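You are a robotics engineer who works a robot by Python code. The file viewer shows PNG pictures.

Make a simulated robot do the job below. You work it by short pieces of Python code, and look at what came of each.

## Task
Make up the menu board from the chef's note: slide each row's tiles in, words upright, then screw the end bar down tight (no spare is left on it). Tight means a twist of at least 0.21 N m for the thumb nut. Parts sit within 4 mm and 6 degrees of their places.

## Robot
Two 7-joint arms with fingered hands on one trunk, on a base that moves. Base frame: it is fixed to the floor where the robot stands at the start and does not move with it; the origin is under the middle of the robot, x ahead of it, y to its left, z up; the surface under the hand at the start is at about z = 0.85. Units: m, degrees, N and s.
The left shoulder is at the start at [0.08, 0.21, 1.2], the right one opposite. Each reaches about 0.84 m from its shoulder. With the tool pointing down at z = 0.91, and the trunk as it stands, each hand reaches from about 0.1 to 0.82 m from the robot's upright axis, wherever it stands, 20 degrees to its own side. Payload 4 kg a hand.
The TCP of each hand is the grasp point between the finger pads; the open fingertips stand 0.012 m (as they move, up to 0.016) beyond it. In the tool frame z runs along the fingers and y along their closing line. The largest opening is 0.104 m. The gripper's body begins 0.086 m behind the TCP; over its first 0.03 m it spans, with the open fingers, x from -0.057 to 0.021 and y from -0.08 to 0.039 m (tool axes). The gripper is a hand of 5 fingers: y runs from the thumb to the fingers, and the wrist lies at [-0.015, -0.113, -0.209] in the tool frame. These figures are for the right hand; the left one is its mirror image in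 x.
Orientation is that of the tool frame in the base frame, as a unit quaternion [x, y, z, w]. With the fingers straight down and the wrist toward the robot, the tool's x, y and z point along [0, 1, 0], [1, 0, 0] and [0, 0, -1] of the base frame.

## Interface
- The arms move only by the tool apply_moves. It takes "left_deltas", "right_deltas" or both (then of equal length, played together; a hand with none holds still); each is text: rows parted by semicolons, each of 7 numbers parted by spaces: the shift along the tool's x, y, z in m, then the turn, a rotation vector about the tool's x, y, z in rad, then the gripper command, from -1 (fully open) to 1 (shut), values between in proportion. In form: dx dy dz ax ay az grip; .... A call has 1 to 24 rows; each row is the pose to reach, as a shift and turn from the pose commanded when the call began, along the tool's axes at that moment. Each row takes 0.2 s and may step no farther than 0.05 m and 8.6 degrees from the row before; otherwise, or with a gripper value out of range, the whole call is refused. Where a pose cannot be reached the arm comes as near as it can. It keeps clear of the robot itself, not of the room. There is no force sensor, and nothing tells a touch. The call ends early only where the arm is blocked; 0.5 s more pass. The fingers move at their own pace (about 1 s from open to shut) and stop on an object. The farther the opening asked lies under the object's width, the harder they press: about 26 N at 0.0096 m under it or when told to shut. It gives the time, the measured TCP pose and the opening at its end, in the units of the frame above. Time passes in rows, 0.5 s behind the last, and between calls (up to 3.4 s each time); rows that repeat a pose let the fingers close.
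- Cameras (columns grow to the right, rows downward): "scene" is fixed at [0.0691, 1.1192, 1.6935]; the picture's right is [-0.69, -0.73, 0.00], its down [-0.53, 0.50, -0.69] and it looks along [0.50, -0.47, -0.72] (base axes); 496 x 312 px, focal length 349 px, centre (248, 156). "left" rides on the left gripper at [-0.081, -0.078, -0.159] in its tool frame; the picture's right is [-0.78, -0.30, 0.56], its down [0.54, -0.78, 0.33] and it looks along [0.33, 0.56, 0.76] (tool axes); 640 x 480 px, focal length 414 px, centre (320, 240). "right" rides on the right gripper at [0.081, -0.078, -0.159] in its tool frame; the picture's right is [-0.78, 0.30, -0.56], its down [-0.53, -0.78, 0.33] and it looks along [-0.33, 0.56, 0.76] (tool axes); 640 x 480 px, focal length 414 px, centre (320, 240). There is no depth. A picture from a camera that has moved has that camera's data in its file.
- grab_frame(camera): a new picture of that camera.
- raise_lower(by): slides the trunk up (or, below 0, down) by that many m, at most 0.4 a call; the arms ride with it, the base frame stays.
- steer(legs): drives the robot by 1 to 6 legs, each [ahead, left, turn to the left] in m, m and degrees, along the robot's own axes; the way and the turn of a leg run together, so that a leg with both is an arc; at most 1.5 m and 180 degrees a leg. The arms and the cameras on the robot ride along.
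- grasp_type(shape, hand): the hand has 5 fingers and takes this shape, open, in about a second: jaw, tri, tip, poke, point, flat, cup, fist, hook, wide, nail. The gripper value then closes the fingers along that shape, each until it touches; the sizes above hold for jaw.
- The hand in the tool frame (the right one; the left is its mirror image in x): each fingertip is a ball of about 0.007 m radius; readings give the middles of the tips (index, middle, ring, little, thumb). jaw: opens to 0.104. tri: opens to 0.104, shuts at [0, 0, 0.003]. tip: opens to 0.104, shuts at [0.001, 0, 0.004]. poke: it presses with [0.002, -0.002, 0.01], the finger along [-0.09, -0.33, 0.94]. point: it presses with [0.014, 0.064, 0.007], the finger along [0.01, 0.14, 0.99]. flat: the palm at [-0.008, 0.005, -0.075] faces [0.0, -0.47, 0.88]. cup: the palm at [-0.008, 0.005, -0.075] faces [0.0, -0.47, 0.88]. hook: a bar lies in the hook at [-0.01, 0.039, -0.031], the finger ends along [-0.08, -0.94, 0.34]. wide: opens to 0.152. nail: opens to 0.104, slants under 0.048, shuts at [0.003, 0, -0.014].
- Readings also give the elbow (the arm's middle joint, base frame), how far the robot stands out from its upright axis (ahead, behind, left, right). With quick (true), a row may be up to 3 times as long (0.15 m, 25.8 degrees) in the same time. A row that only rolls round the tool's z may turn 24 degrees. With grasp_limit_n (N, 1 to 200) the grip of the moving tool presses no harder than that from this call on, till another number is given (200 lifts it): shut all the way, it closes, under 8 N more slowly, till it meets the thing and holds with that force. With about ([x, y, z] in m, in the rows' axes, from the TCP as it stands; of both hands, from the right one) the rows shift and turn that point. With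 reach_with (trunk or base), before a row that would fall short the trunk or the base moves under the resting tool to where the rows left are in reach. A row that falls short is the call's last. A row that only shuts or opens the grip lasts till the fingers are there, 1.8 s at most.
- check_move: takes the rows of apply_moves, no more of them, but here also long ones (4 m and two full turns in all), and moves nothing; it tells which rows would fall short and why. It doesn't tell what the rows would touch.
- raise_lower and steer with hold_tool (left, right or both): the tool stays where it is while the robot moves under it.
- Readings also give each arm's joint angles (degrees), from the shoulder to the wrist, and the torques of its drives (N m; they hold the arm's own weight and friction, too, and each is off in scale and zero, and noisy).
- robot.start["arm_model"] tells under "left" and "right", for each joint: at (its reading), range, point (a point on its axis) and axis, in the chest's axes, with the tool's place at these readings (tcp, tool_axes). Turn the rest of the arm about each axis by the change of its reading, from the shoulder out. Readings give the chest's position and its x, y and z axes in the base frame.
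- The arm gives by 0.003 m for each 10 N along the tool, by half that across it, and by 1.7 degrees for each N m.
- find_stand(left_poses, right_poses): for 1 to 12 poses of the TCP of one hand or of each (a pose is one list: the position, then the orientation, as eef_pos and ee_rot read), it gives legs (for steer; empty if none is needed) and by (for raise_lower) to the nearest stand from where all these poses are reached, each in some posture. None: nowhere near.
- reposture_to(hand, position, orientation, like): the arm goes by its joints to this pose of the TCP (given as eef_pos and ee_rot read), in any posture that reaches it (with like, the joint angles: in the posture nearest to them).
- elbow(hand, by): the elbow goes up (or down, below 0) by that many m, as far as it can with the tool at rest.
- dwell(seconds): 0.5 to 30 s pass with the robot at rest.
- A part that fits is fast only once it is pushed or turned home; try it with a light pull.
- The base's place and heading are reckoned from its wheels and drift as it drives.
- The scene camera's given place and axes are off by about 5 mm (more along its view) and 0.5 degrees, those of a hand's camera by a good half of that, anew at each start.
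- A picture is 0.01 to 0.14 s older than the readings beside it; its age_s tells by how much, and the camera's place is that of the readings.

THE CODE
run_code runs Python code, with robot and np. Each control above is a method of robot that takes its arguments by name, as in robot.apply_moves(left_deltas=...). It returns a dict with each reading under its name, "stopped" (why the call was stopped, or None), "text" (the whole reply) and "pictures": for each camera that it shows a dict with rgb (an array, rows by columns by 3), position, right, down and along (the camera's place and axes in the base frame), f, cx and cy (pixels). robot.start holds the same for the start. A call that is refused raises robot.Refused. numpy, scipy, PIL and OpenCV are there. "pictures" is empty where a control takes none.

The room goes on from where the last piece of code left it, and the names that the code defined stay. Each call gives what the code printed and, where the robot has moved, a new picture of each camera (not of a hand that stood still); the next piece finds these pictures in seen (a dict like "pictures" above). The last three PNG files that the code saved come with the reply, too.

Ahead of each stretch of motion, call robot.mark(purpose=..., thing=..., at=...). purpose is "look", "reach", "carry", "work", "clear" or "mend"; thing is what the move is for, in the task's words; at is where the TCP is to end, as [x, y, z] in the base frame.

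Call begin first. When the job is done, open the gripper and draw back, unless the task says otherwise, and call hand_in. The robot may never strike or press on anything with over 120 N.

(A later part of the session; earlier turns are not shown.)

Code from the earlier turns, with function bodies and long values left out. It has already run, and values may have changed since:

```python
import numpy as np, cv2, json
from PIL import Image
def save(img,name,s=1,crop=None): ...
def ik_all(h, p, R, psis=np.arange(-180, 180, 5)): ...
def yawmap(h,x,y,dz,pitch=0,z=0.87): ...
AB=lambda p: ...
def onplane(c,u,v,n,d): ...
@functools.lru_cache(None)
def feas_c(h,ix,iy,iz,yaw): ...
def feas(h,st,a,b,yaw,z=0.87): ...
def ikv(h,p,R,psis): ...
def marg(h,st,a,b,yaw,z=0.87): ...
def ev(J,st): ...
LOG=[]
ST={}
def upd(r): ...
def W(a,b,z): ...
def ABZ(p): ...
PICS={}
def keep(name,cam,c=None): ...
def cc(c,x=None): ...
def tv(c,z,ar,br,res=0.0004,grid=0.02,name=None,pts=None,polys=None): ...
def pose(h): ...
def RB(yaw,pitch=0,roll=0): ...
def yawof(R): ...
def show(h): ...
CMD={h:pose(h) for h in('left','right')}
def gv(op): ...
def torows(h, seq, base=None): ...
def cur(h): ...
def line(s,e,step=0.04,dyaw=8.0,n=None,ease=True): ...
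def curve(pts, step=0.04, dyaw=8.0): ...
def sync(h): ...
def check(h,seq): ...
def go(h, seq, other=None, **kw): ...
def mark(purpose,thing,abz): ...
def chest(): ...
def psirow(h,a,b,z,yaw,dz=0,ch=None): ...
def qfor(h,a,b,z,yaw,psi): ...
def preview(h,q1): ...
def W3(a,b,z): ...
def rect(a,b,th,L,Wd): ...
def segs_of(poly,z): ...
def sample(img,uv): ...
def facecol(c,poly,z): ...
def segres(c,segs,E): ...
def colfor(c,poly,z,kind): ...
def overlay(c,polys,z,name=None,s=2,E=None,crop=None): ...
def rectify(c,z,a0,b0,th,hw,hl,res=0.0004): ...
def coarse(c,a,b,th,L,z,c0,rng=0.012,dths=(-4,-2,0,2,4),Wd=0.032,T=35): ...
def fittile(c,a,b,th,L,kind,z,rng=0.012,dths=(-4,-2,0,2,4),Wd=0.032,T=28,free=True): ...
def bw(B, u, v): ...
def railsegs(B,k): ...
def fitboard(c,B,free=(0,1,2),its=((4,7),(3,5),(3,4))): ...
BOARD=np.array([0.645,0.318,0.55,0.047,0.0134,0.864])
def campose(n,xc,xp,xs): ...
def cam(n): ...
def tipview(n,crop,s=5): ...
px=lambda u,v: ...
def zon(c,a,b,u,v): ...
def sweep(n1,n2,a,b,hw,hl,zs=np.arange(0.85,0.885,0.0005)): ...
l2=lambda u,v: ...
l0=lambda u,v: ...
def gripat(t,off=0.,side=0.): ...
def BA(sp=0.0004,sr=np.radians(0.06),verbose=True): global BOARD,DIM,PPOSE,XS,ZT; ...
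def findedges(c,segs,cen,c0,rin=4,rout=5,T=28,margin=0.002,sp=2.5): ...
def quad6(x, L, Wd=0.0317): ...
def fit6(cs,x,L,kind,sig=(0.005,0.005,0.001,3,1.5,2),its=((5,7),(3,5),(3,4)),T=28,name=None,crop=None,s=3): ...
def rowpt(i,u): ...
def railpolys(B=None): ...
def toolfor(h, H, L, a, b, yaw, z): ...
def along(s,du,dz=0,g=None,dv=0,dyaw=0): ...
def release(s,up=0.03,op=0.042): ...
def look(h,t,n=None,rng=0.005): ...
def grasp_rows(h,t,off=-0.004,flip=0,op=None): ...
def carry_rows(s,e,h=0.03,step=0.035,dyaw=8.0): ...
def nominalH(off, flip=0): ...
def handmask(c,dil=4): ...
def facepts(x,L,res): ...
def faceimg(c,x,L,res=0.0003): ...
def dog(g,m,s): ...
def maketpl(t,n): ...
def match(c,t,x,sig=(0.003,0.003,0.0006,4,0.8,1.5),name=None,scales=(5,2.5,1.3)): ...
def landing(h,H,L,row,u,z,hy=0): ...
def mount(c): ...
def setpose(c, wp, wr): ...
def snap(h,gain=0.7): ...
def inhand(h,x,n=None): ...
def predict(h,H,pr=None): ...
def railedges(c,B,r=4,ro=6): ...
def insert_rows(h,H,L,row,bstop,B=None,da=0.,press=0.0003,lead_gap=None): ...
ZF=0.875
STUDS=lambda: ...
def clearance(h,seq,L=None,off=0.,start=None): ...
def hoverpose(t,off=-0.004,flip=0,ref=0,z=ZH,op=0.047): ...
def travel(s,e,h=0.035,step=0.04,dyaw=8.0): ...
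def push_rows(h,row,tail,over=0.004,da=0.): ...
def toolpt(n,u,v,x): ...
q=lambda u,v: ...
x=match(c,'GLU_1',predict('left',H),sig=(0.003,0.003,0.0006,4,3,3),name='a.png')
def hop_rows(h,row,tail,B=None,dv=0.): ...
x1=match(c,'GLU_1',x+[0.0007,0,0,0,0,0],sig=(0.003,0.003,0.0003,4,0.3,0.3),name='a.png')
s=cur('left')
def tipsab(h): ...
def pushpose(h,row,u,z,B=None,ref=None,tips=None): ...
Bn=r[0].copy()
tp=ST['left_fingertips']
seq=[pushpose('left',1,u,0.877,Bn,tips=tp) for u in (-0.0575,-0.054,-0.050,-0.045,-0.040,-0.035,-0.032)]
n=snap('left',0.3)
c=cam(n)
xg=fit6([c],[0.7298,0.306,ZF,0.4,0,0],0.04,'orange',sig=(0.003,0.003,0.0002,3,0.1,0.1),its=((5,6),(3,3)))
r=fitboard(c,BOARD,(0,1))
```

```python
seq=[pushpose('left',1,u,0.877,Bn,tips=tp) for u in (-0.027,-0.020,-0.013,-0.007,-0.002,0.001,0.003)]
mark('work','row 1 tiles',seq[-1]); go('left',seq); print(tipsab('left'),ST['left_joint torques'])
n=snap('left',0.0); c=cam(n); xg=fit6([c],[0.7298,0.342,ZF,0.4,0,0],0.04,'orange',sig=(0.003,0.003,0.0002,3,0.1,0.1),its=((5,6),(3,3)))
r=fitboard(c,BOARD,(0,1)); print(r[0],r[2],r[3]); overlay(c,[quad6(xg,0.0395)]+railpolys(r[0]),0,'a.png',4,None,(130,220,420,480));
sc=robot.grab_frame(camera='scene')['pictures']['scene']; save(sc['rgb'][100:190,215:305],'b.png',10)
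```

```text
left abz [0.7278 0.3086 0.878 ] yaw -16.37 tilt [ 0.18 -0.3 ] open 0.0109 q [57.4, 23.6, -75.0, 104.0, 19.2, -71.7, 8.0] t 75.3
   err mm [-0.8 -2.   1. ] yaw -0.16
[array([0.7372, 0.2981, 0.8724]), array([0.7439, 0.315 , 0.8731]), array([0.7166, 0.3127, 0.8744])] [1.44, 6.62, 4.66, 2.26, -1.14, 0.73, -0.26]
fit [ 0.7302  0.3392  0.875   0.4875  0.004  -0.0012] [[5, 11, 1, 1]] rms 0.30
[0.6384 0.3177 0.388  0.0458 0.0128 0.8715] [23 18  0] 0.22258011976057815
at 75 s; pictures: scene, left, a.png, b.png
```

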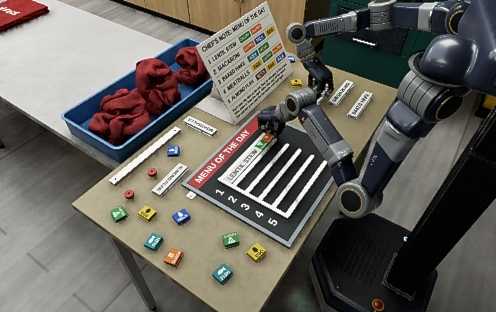

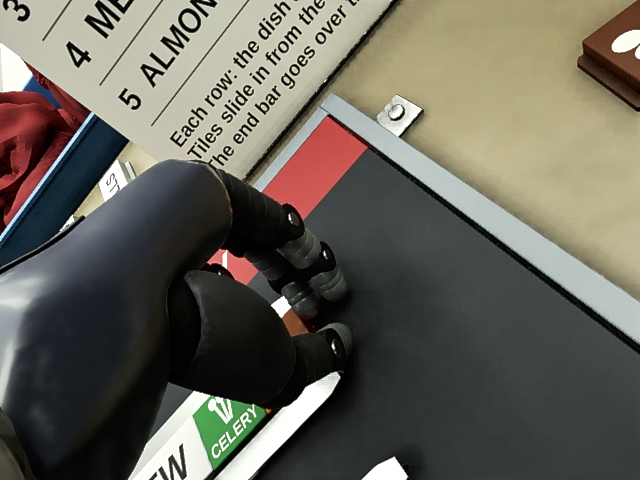

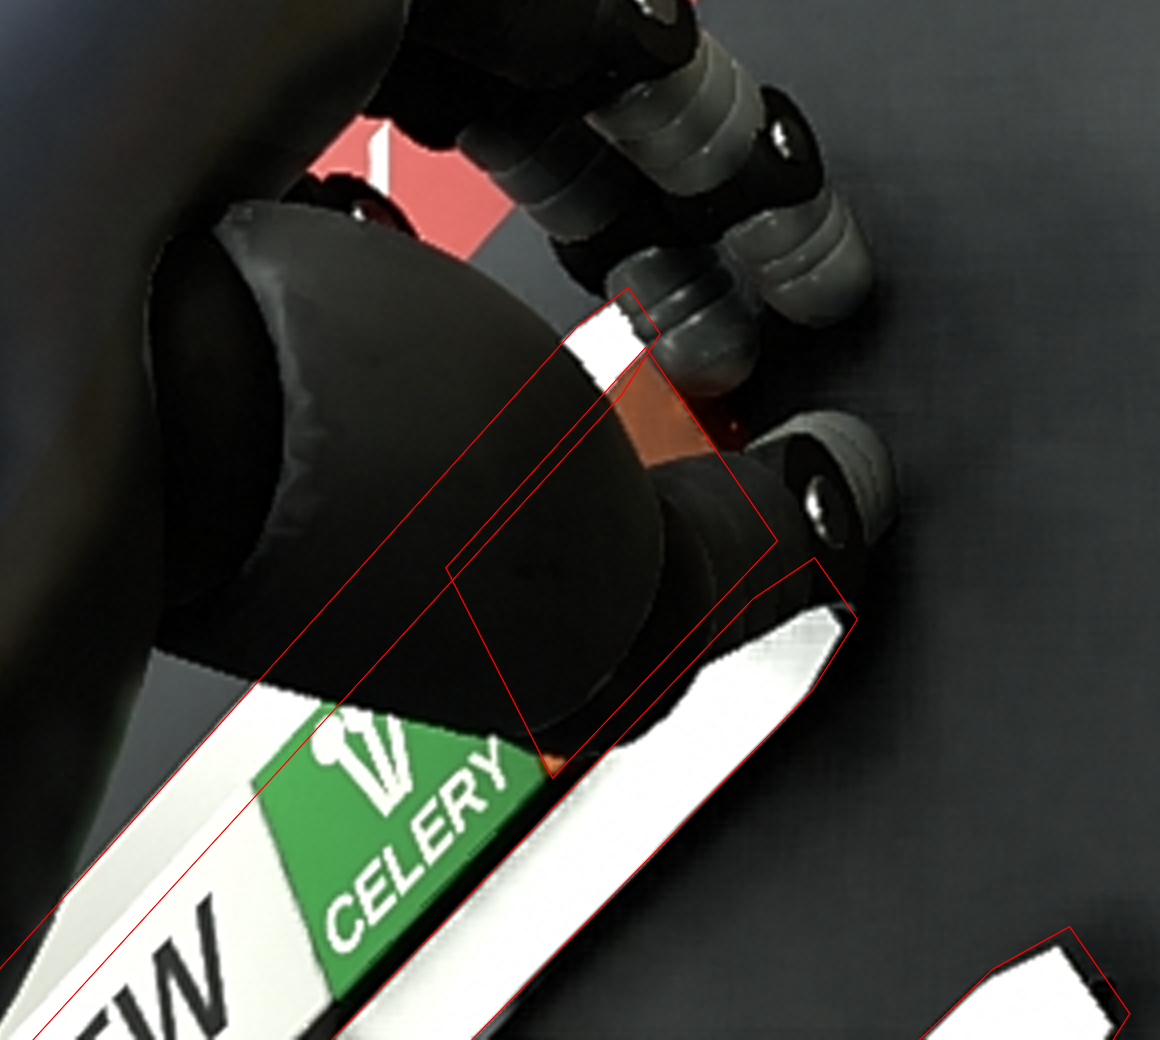

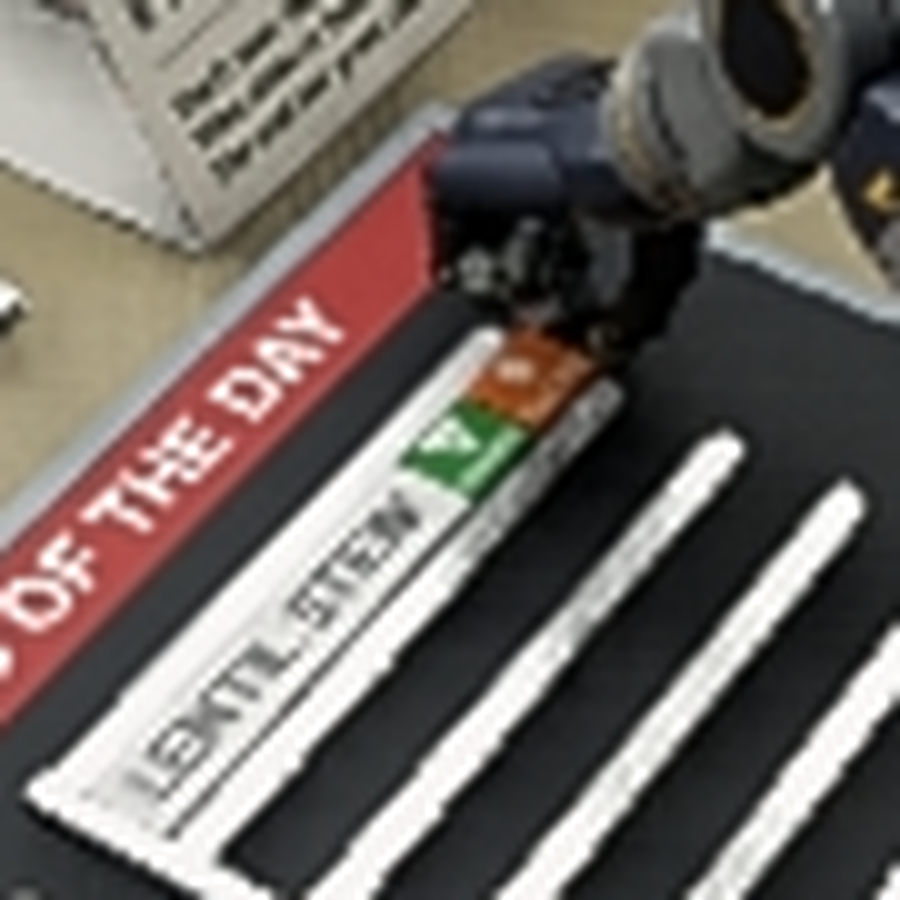

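```python
def travel(s,e,h=0.03,step=0.04,dyaw=8.0,pre=0.014,back=0.):
    p=along(e,-back,pre); zt=max(s[2],p[2])+h
    seq=curve([s,np.r_[s[:2],zt,s[3],s[4]],np.r_[s[:2]*0.5+p[:2]*0.5,zt-0.2*h,(s[3]+e[3])/2,e[4]],np.r_[p[:2],zt,e[3],e[4]],p],step,dyaw)
    return seq+[along(e,-back*0.4,pre*0.35),np.array(e)]
s=cur('left'); sL=[along(s,-0.006,0.002),along(s,-0.009,0.014),along(s,-0.008,0.030)]
eL=hoverpose('MILK_N'); sL+=travel(sL[-1],eL,0.03,pre=0.010); clearance('left',sL)
gR=grasp_rows('right','MAC',-0.038); print(cur('right'),gR[-1])
sR=[cur('right')]*(len(sL)-len(gR)-1)+gR+[gR[-1]]
mark('reach','MACARONI tile (right hand), MILK tile (left hand)',gR[-1])
go('right',sR,other=sL,grasp_limit_n=200); print(ST['right_fingertips'])
nL=snap('left'); look('left','MILK_N',nL); maketpl('MILK_N',nL)
n=snap('right',0.5); H=nominalH(-0.038); x=predict('right',H); print(x); x=match(cam(n),'MAC',x,name='a.png'); H=inhand('right',x); print(H[0])
```

```text
rows 17 stud clearance -1.1 mm (row 2), over tiles 25.5 mm (row 1)
[  0.7009   0.0294   0.8922 180.3762   0.1538] [  0.6993   0.029    0.8643 180.445    1.    ]
right abz [0.7005 0.03   0.8643] yaw -179.74 tilt [ 0.14 -0.18] open 0.0202 q [16.7, 68.1, -89.8, 51.3, 94.2, -106.5, -142.7] t 79.9
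   err mm [1.1 1.  0. ] yaw -0.18
left abz [0.7673 0.7255 0.8936] yaw -16.29 tilt [ 0.22 -0.14] open 0.0465 q [66.6, 58.2, -47.4, 44.4, 69.5, -69.3, -57.3] t 79.9
[[0.01, 0.0158, 0.0047], [-0.0078, 0.0184, 0.0036], [-0.0257, -0.0071, -0.0601], [-0.0358, -0.0081, -0.0662], [-0.0011, -0.025, 0.0031]]
   fused-cmd [ 0.1 -0.2  0.5] rot [-0.09 -0.24 -0.18]
L41 MILK_N [  0.7685   0.7292 -16.0576] -> [  0.7689   0.7316 -16.1957   0.0395   0.031 ] [26 23 15 21] 0.23
   fused-cmd [0.4 0.2 0.3] rot [-0.11 -0.13 -0.23]
[   0.6982   -0.0089    0.8617 -179.67      0.0688   -0.0535]
match MAC [   0.7035   -0.0091    0.8617 -177.986    -0.0687   -1.1953] ncc 0.998 seen 0.88
[ 0.0382 -0.0037  0.0028]
at 80 s; pictures: scene, right, left, a.png
```

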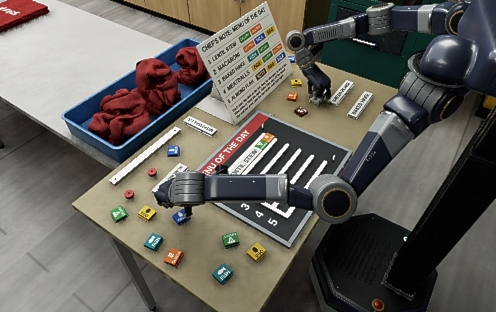

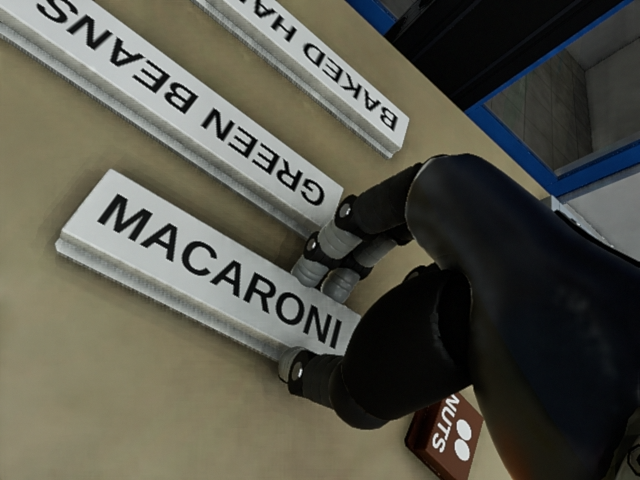

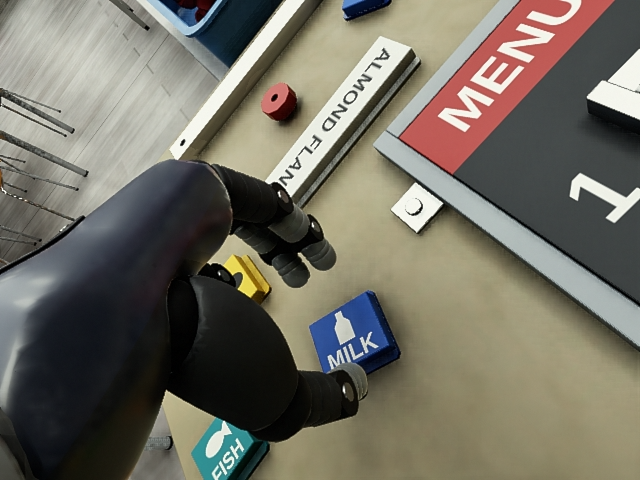

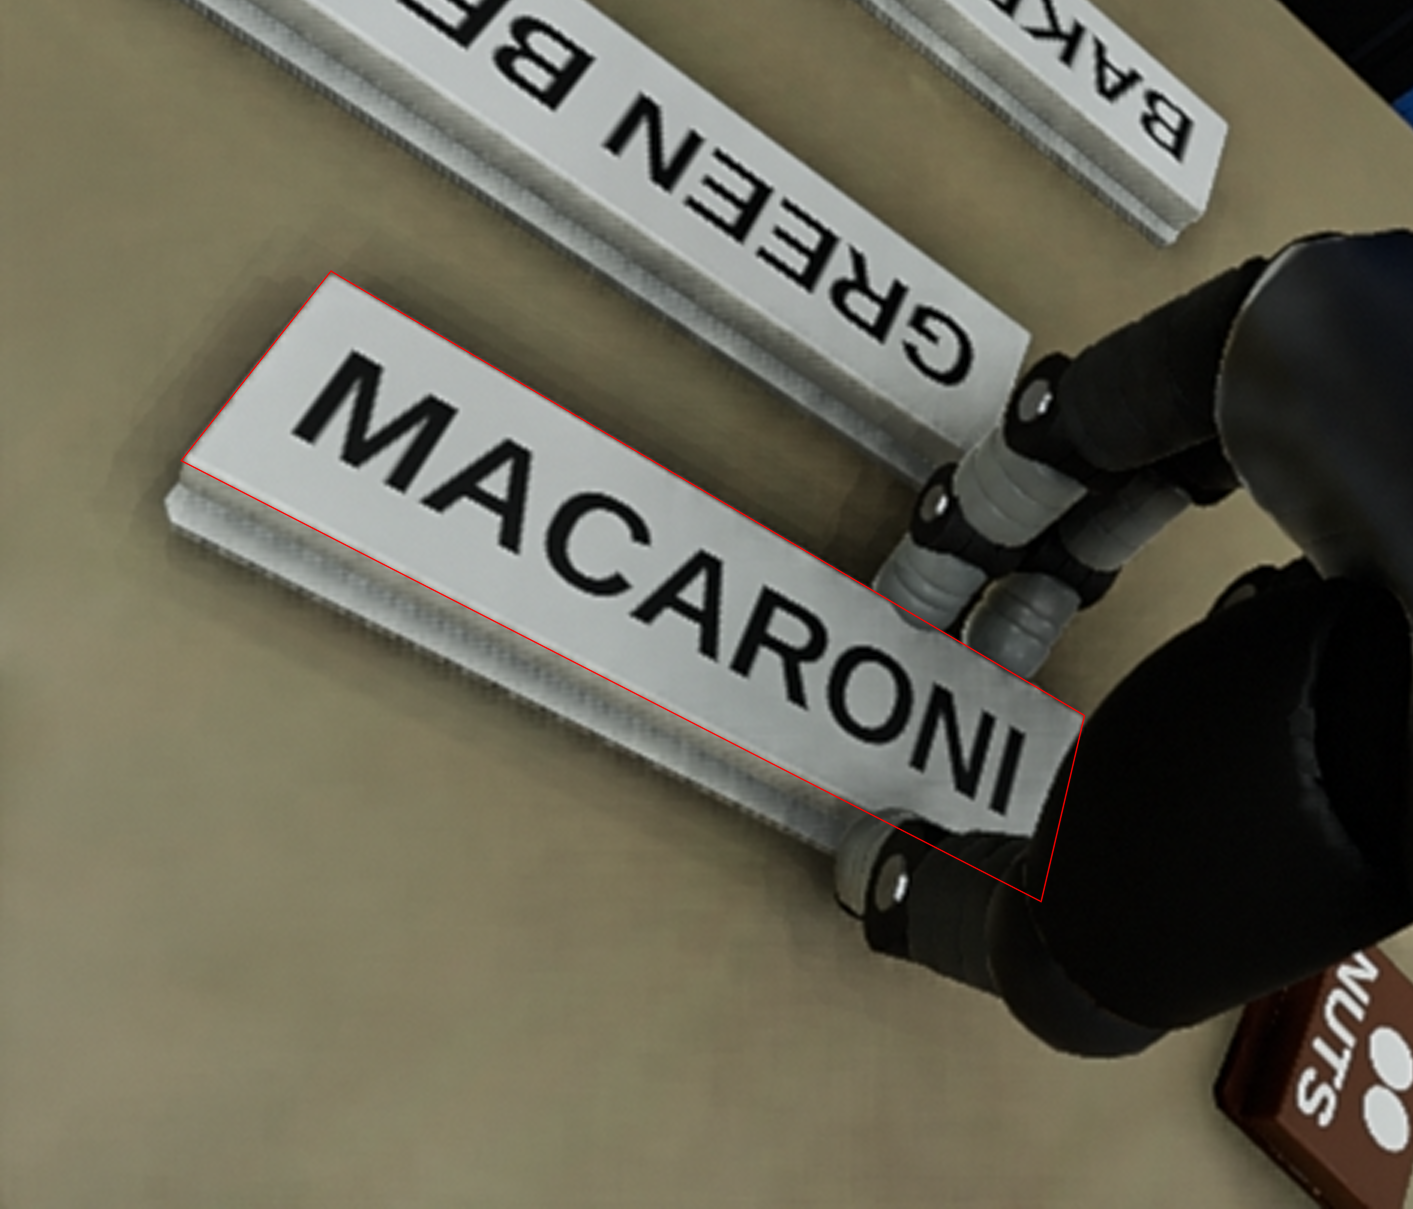

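```python
def carry_rows(s,e,h=0.03,step=0.035,dyaw=8.0,back=0.004):
    a=[np.r_[s[:2],s[2]+0.005,s[3:]],np.r_[s[:2],s[2]+0.016,s[3:]]]
    return a+travel(a[-1],np.r_[e[:4],s[4]],h,step,dyaw,back=back)
e=landing('right',H,0.13,2,-0.011,0.886); seq=carry_rows(cur('right'),e,0.02,dyaw=8.4); print(e)
assert clearance('right',seq,0.13,0.038)>0.004; check('right',seq)
mark('carry','MACARONI tile',e); go('right',seq)
n=snap('right'); c=cam(n); x=predict('right',H); x[4]=-2; x[2]-=0.0013; x=match(c,'MAC',x,sig=(0.003,0.003,0.001,3,2,1.5),name='a.png'); H=inhand('right',x); print(H[0],ST['right_fingertips'])
r=fitboard(c,BOARD,(0,1,2)); print(r[0],r[2],r[3],{k:np.bincount(E[:,0].astype(int),minlength=3).tolist() for k,E in r[1].items()})
```

```text
[ 0.6887  0.2039  0.886  -1.2958]
   rows 27 stud clearance 57.8 mm (row 25), over tiles 9000.0 mm (row None)
every row is in reach
right fingertips at the last pose, as now bent (base frame): [[0.642, 0.36, 0.882], [0.649, 0.343, 0.882], [0.626, 0.321, 0.947], [0.628, 0.31, 0.952], [0.605, 0.341, 0.883]]
right abz [0.6878 0.2041 0.8851] yaw -1.04 tilt [0.09 0.07] open 0.0192 q [8.5, 41.4, -78.6, 95.0, 5.2, -91.4, 73.3] t 86.2
   err mm [-0.9  0.2 -0.9] yaw 0.25
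   fused-cmd [-1.2 -0.2 -0.6] rot [ 0.07 -0.06  0.23]
match MAC [ 0.6856  0.2422  0.8809 -0.3172 -2.2336 -2.2922] ncc 0.988 seen 0.88
[ 0.0384 -0.0031  0.0048] [[0.0087, 0.0174, 0.0045], [-0.0092, 0.0181, 0.0048], [-0.0255, -0.0045, -0.0651], [-0.0366, -0.006, -0.0708], [-0.0001, -0.0244, 0.0032]]
[0.6386 0.318  0.2362 0.0458 0.0128 0.8715] [26  6 21] 0.43689024280688543 {0: [16, 0, 5], 1: [10, 6, 7], 2: [0, 0, 9]}
at 86 s; pictures: scene, right, a.png
```

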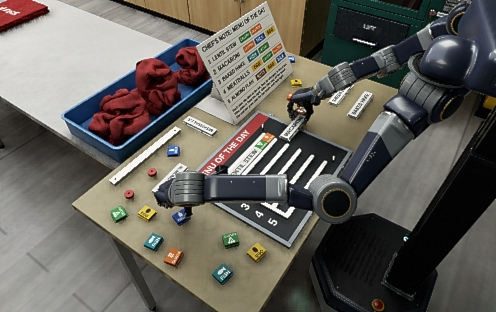

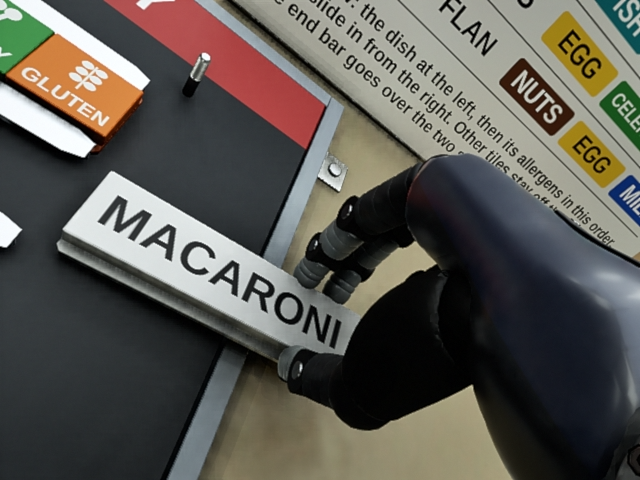

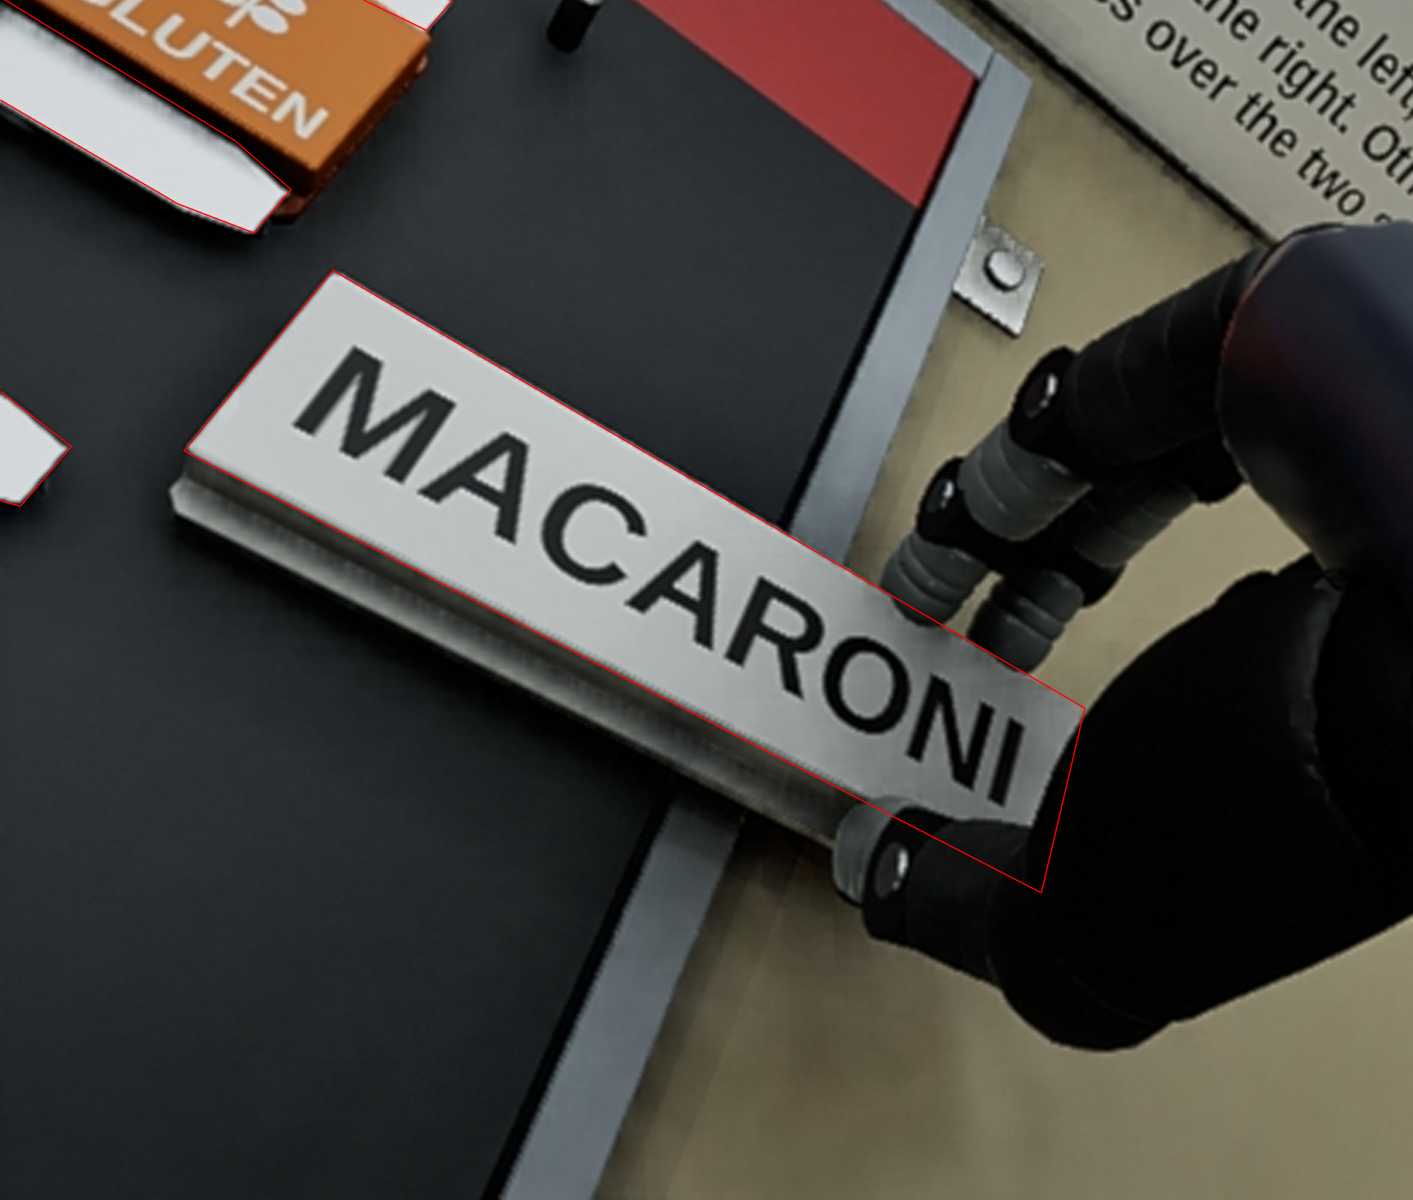

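```python
xg=fit6([c],[0.7303,0.338,ZF,0.4,0,0],0.04,'orange',sig=(0.003,0.003,0.0002,3,0.1,0.1),its=((3,5),(3,3))); print('tail from mouth mm',(xg[1]-0.0197-bw(r[0],np.array(0),np.array(0.0917))[1])*1e3)
def aim(h,H,L,row,B,off,press=0.0003):
    # hand pose that lays the held tile flat, in line with the row, at its present b
    s=cur(h); x=predict(h,H); lead=x[1]+(L-0.0005)/2*np.cos(np.radians(x[3]))
    Hf=inhand(h,np.r_[x[:2],x[2]-abs(off)*np.sin(np.radians(x[4])),x[3],0,0]); z=ZF+Hf[0][2]-press
    v=(3-row)*B[3]; u=lead-bw(B,np.array(0),np.array(v))[1]
    e=np.r_[toolfor(h,Hf,L-0.0005,*bw(B,np.array(u),np.array(v)),BOARD[2],z),s[4]]
    print('   correction',((e-s)[:3]*1e3).round(1),'yaw %.2f'%(e[3]-s[3]),'lead %.1f mm from the mouth'%(u*1e3)); return e,u,Hf
def setdown(h,e):
    s=cur(h); m=e.copy(); m[2]=e[2]+0.4*(s[2]-e[2]); return [m,along(e,0.001)]
Bn=r[0].copy(); Bn[2]=BOARD[2]
e,u,H=aim('right',H,0.13,2,Bn,0.038)
seq=setdown('right',e)+[along(e,d) for d in (0.004,0.009,0.014,0.020,0.027,0.034)]
mark('work','MACARONI tile',seq[-1]); go('right',seq); print(ST['right_joint torques'])
n=snap('right',0.3); c=cam(n); x=match(c,'MAC',predict('right',H),sig=(0.003,0.003,0.001,3,2,1.5),name='a.png'); H=inhand('right',x); print(H[0])
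r=fitboard(c,BOARD,(0,1)); print(r[0],r[2],r[3])
```

```text
fit [ 0.7309  0.3365  0.8747  0.1707 -0.007  -0.1494] [[42, 23, 47, 26]] rms 0.36
tail from mouth mm -1.5530698359838557
   correction [-0.1  0.  -7.6] yaw 0.71 lead -11.3 mm from the mouth
right abz [0.6923 0.2273 0.8769] yaw -1.44 tilt [ 0.4 -0.7] open 0.0194 q [1.0, 43.6, -76.6, 88.8, 5.7, -91.2, 76.6] t 88.2
   err mm [  4.8 -10.4  -1.1] yaw -1.01
[-10.36, 6.17, -0.47, 8.42, 2.0, 4.86, 0.65]
   fused-cmd [  3.9 -10.7  -0.4] rot [-0.63 -0.54 -1.04]
match MAC [ 0.685   0.2741  0.8755  0.2935 -1.373   0.568 ] ncc 0.121 seen 0.88
[ 0.0395 -0.0041  0.0022]
[0.6369 0.3177 0.388  0.0458 0.0128 0.8715] [ 0 30  0] 0.18341686757834477
at 88 s; pictures: scene, right, a.png
```

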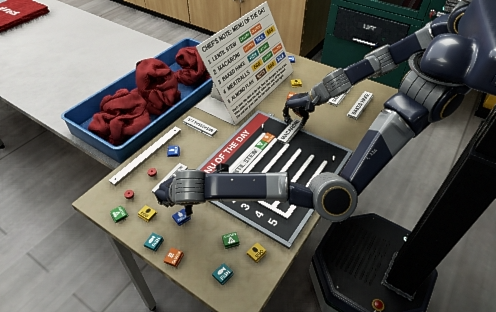

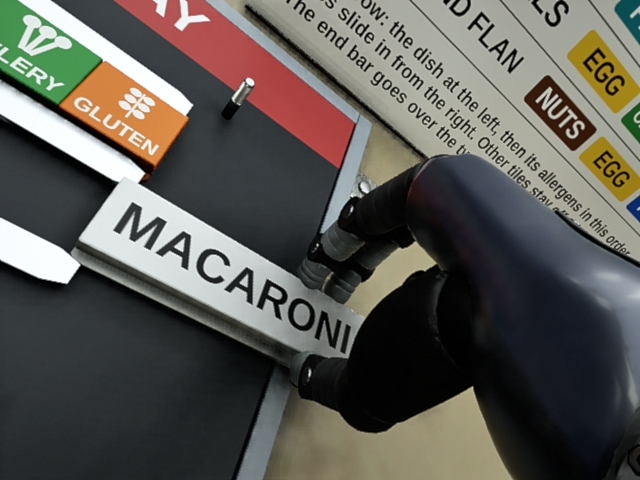

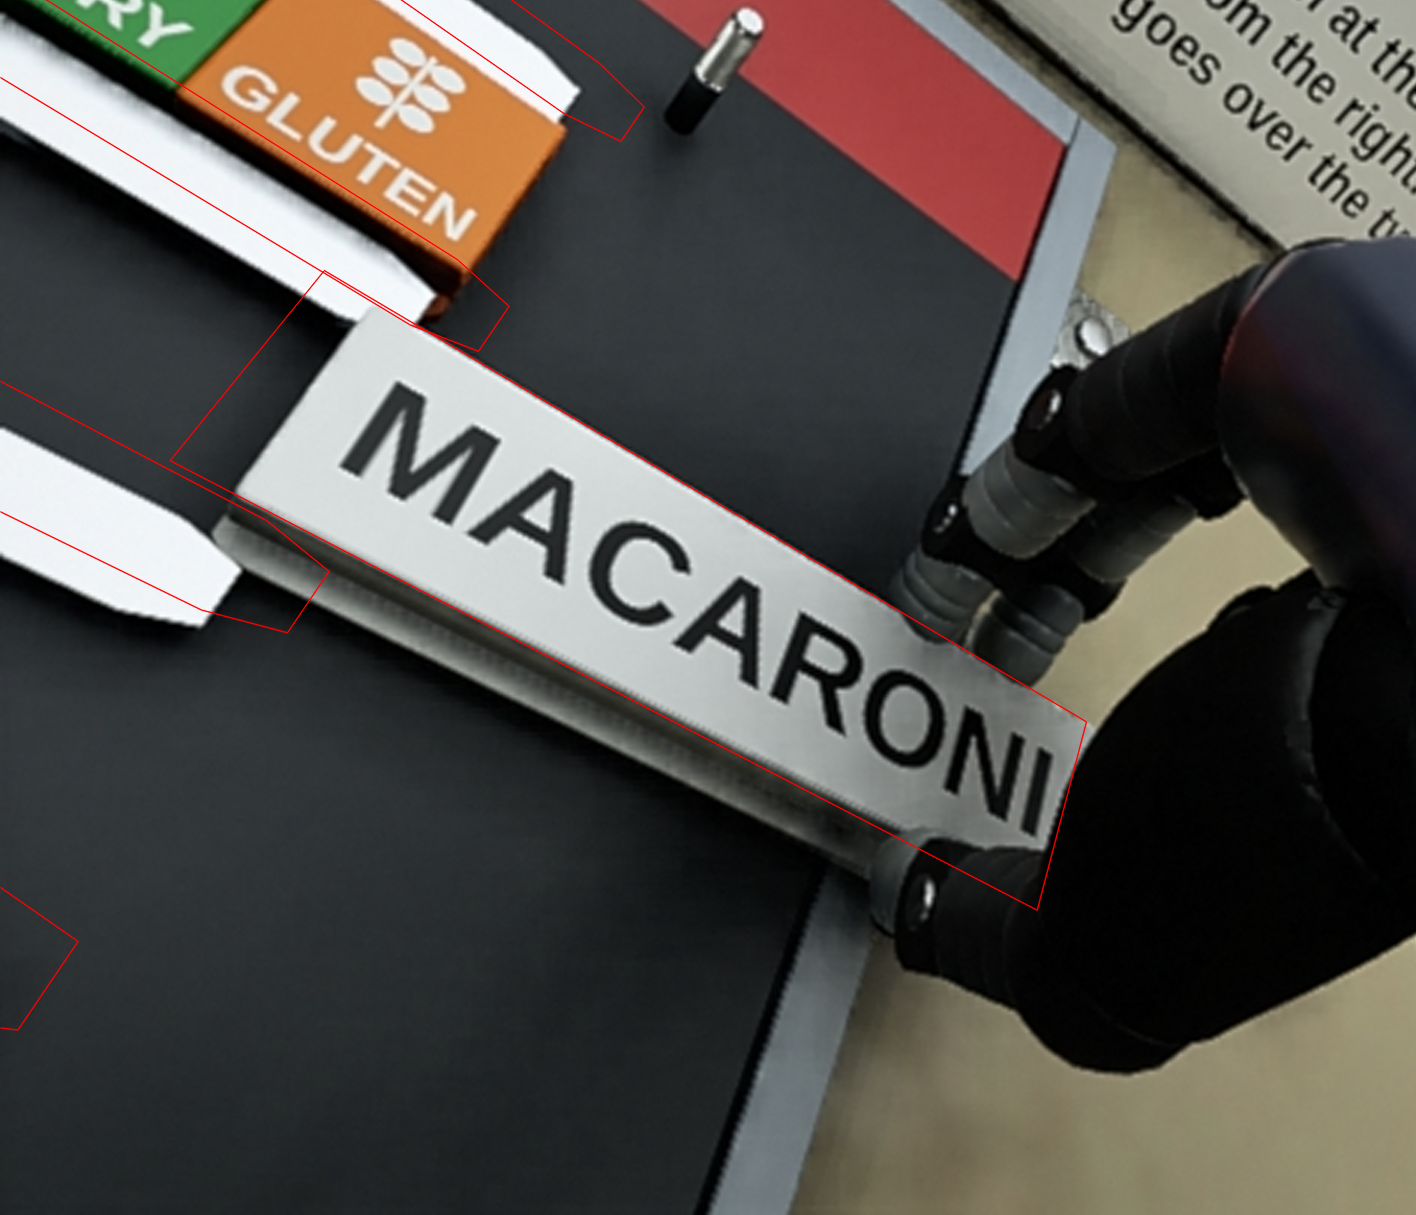

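```python
def recmd(h):
    a,b,z,yaw,g=LOG[-1][0][h][-1]; CMD[h]=(W(a,b,z),RB(yaw))
recmd('right'); setpose(PICS[n],0.65,0.5); c=cam(n)
r=fitboard(c,BOARD,(0,1)); print(r[0],r[2],r[3])
xe=fit6([c],[0.688,0.2585,0.8755,0.8,0,0],0.13,'white',sig=(0.003,0.003,0.002,2,2,3),its=((4,8),(3,5),(2,3)))
x=match(c,'MAC',xe,sig=(0.003,0.003,0.002,3,2,3)); print([ABZ(q).round(4) for q in quad6(x,0.1295)]); print(bw(r[0],np.array(0),np.array(0.0458)),ST['right_fingertips'])
im=overlay(c,[quad6(x,0.1295)]+railpolys(r[0]),0,None,8,None,(20,140,180,300)); 
save((255*(c['rgb']/255.)**0.6).astype(np.uint8),'a.png',8,(20,140,180,300)); Image.fromarray(im).save('b.png')
```

```text
[0.6381 0.3184 0.388  0.0458 0.0128 0.8715] [41 11 19] 0.543510894854228
fit [ 0.6885  0.2593  0.8753  1.2096  0.8916 -2.2127] [[76, 0, 70, 31]] rms 0.16
match MAC [ 0.6882  0.2592  0.8754  1.0906  0.661  -2.118 ] ncc 0.990 seen 0.83
[array([0.7029, 0.3242, 0.8756]), array([0.7053, 0.1948, 0.8741]), array([0.6736, 0.1942, 0.8753]), array([0.6712, 0.3236, 0.8768])]
[0.6839 0.3187] [[0.0077, 0.016, 0.0039], [-0.0101, 0.0192, 0.005], [-0.0255, -0.0045, -0.0651], [-0.0366, -0.006, -0.0708], [-0.0062, -0.0239, 0.0023]]
at 88 s; pictures: a.png, b.png
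```

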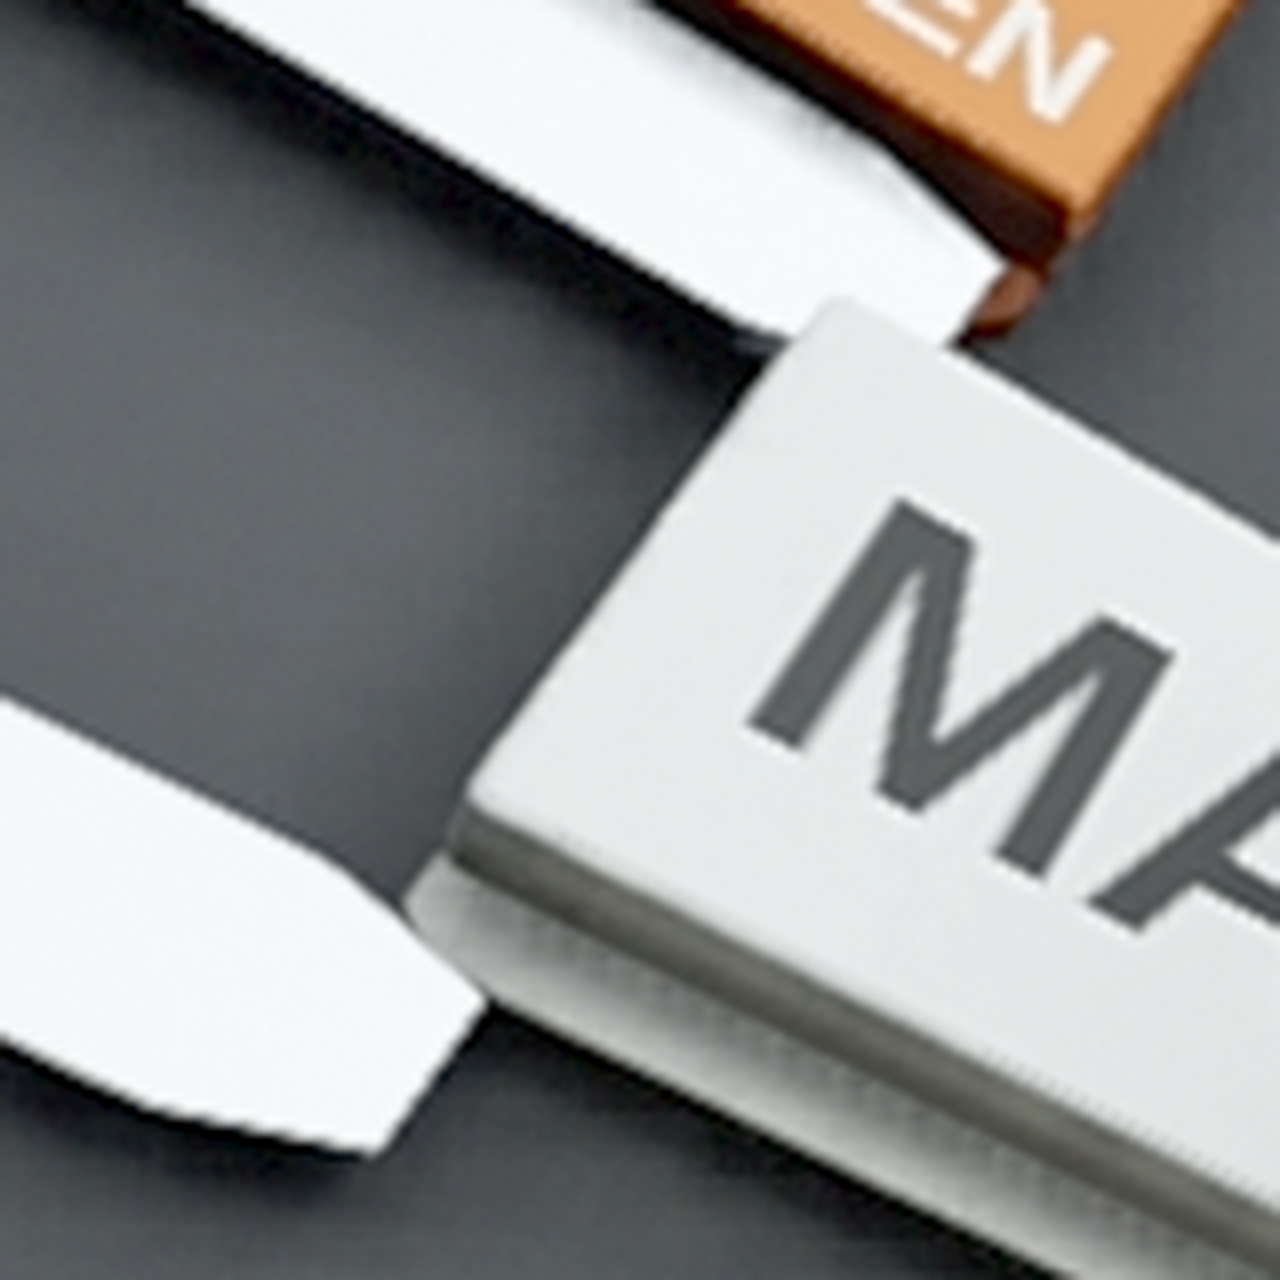

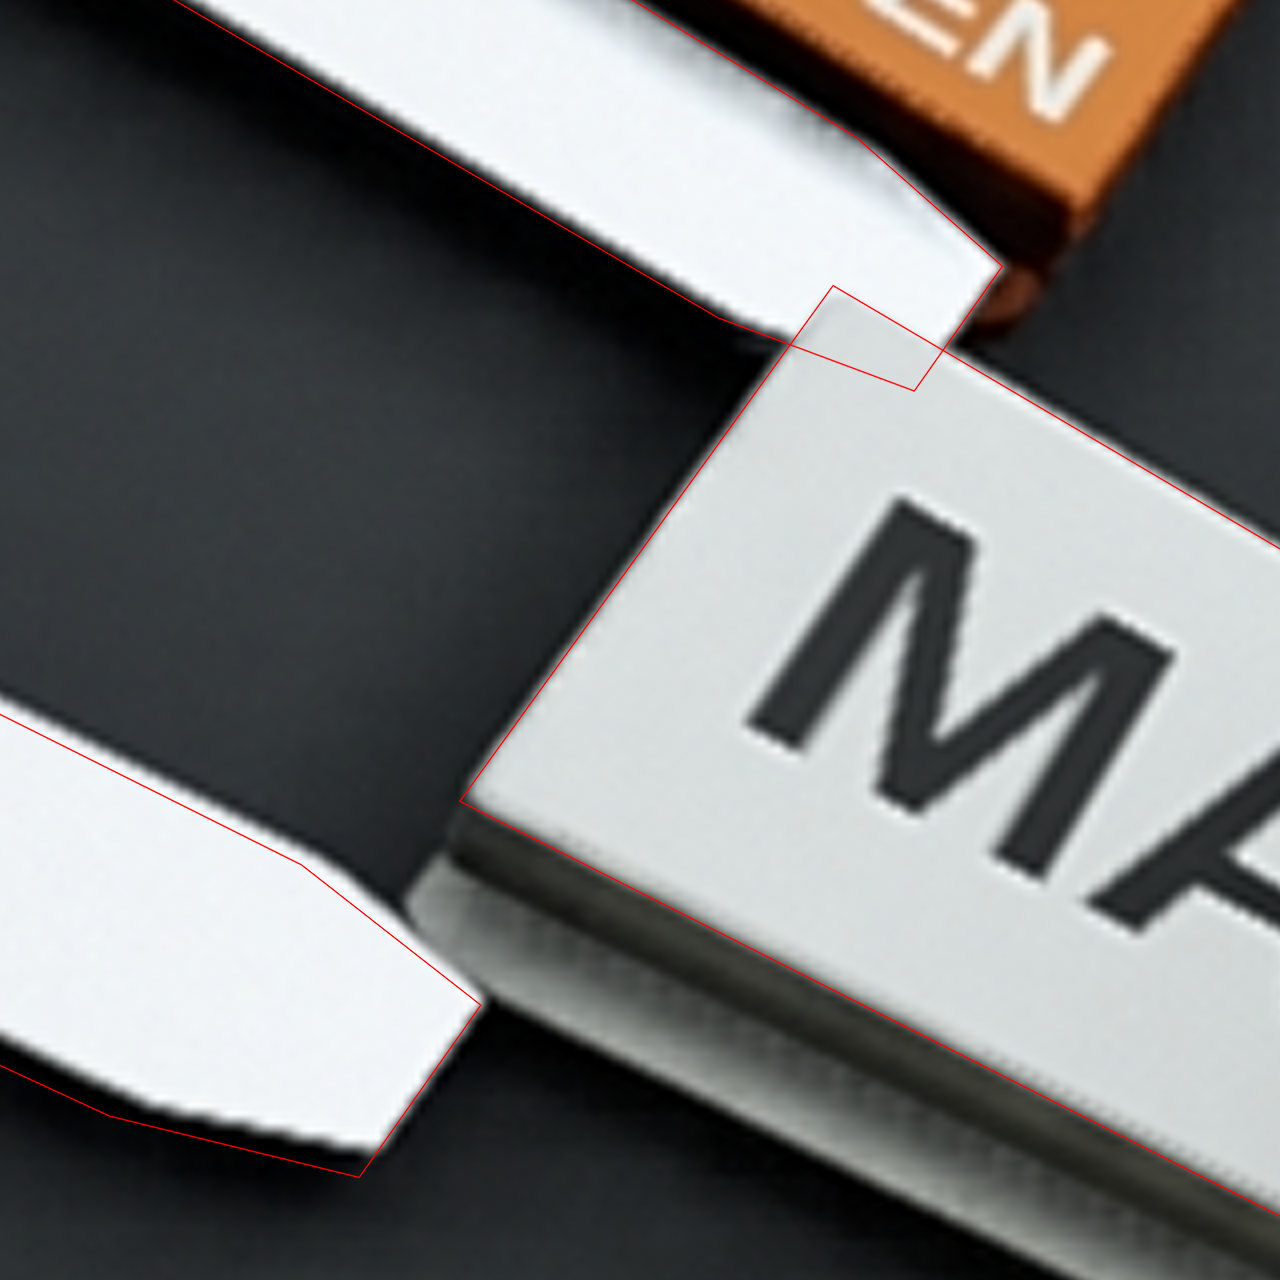

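```python
s=cur('right'); print(s)
seq=[along(s,-0.008,0.0005),along(s,-0.016,0.0015),along(s,-0.022,0.0025),along(s,-0.024,0.0025)]
mark('mend','MACARONI tile',seq[-1]); go('right',seq); print(ST['right_joint torques'],ST['right_fingertips'])
n=snap('right',0.6); c=cam(n); r=fitboard(c,BOARD,(0,1)); print(r[0],r[2],r[3])
p=ABZ(CMD['right'][0]); xe=fit6([c],[p[0]-0.003,p[1]+0.035,0.877,0.5,-1,-1.5],0.13,'white',sig=(0.003,0.003,0.002,2,2,3),its=((6,9),(3,5),(2,3)))
x=match(c,'MAC',xe,sig=(0.003,0.003,0.002,3,2,3),name='a.png'); print([ABZ(q).round(4) for q in quad6(x,0.1295)]); H=inhand('right',x); print(H[0])
```

```text
[ 0.6875  0.2378  0.878  -0.427   1.    ]
right abz [0.6879 0.2134 0.8806] yaw -0.47 tilt [-0.02 -0.16] open 0.0192 q [6.4, 41.6, -78.3, 93.0, 5.3, -90.5, 74.0] t 89.4
   err mm [ 0.2 -0.4  0.1] yaw -0.04
[-1.85, 7.87, 1.35, 4.73, -1.0, 0.0, -0.07] [[0.0087, 0.0163, 0.0037], [-0.0089, 0.0183, 0.0052], [-0.0255, -0.0045, -0.0651], [-0.0366, -0.006, -0.0708], [-0.0048, -0.0235, 0.0017]]
   fused-cmd [-0.7 -0.9  0.4] rot [-0.14 -0.05 -0.06]
[0.6402 0.3178 0.388  0.0458 0.0128 0.8715] [ 0 20 18] 0.1623152007158675
fit [ 0.6835  0.2478  0.8766  3.2965 -0.4446 -2.707 ] [[75, 2, 72, 31]] rms 0.17
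match MAC [ 0.683   0.2477  0.8773  3.0774 -0.9349 -2.8265] ncc 0.990 seen 0.85
[array([0.6954, 0.3132, 0.8755]), array([0.7023, 0.1839, 0.8776]), array([0.6707, 0.1822, 0.8792]), array([0.6637, 0.3115, 0.877 ])]
[ 0.0344 -0.0045  0.0034]
at 89 s; pictures: scene, right, a.png
```

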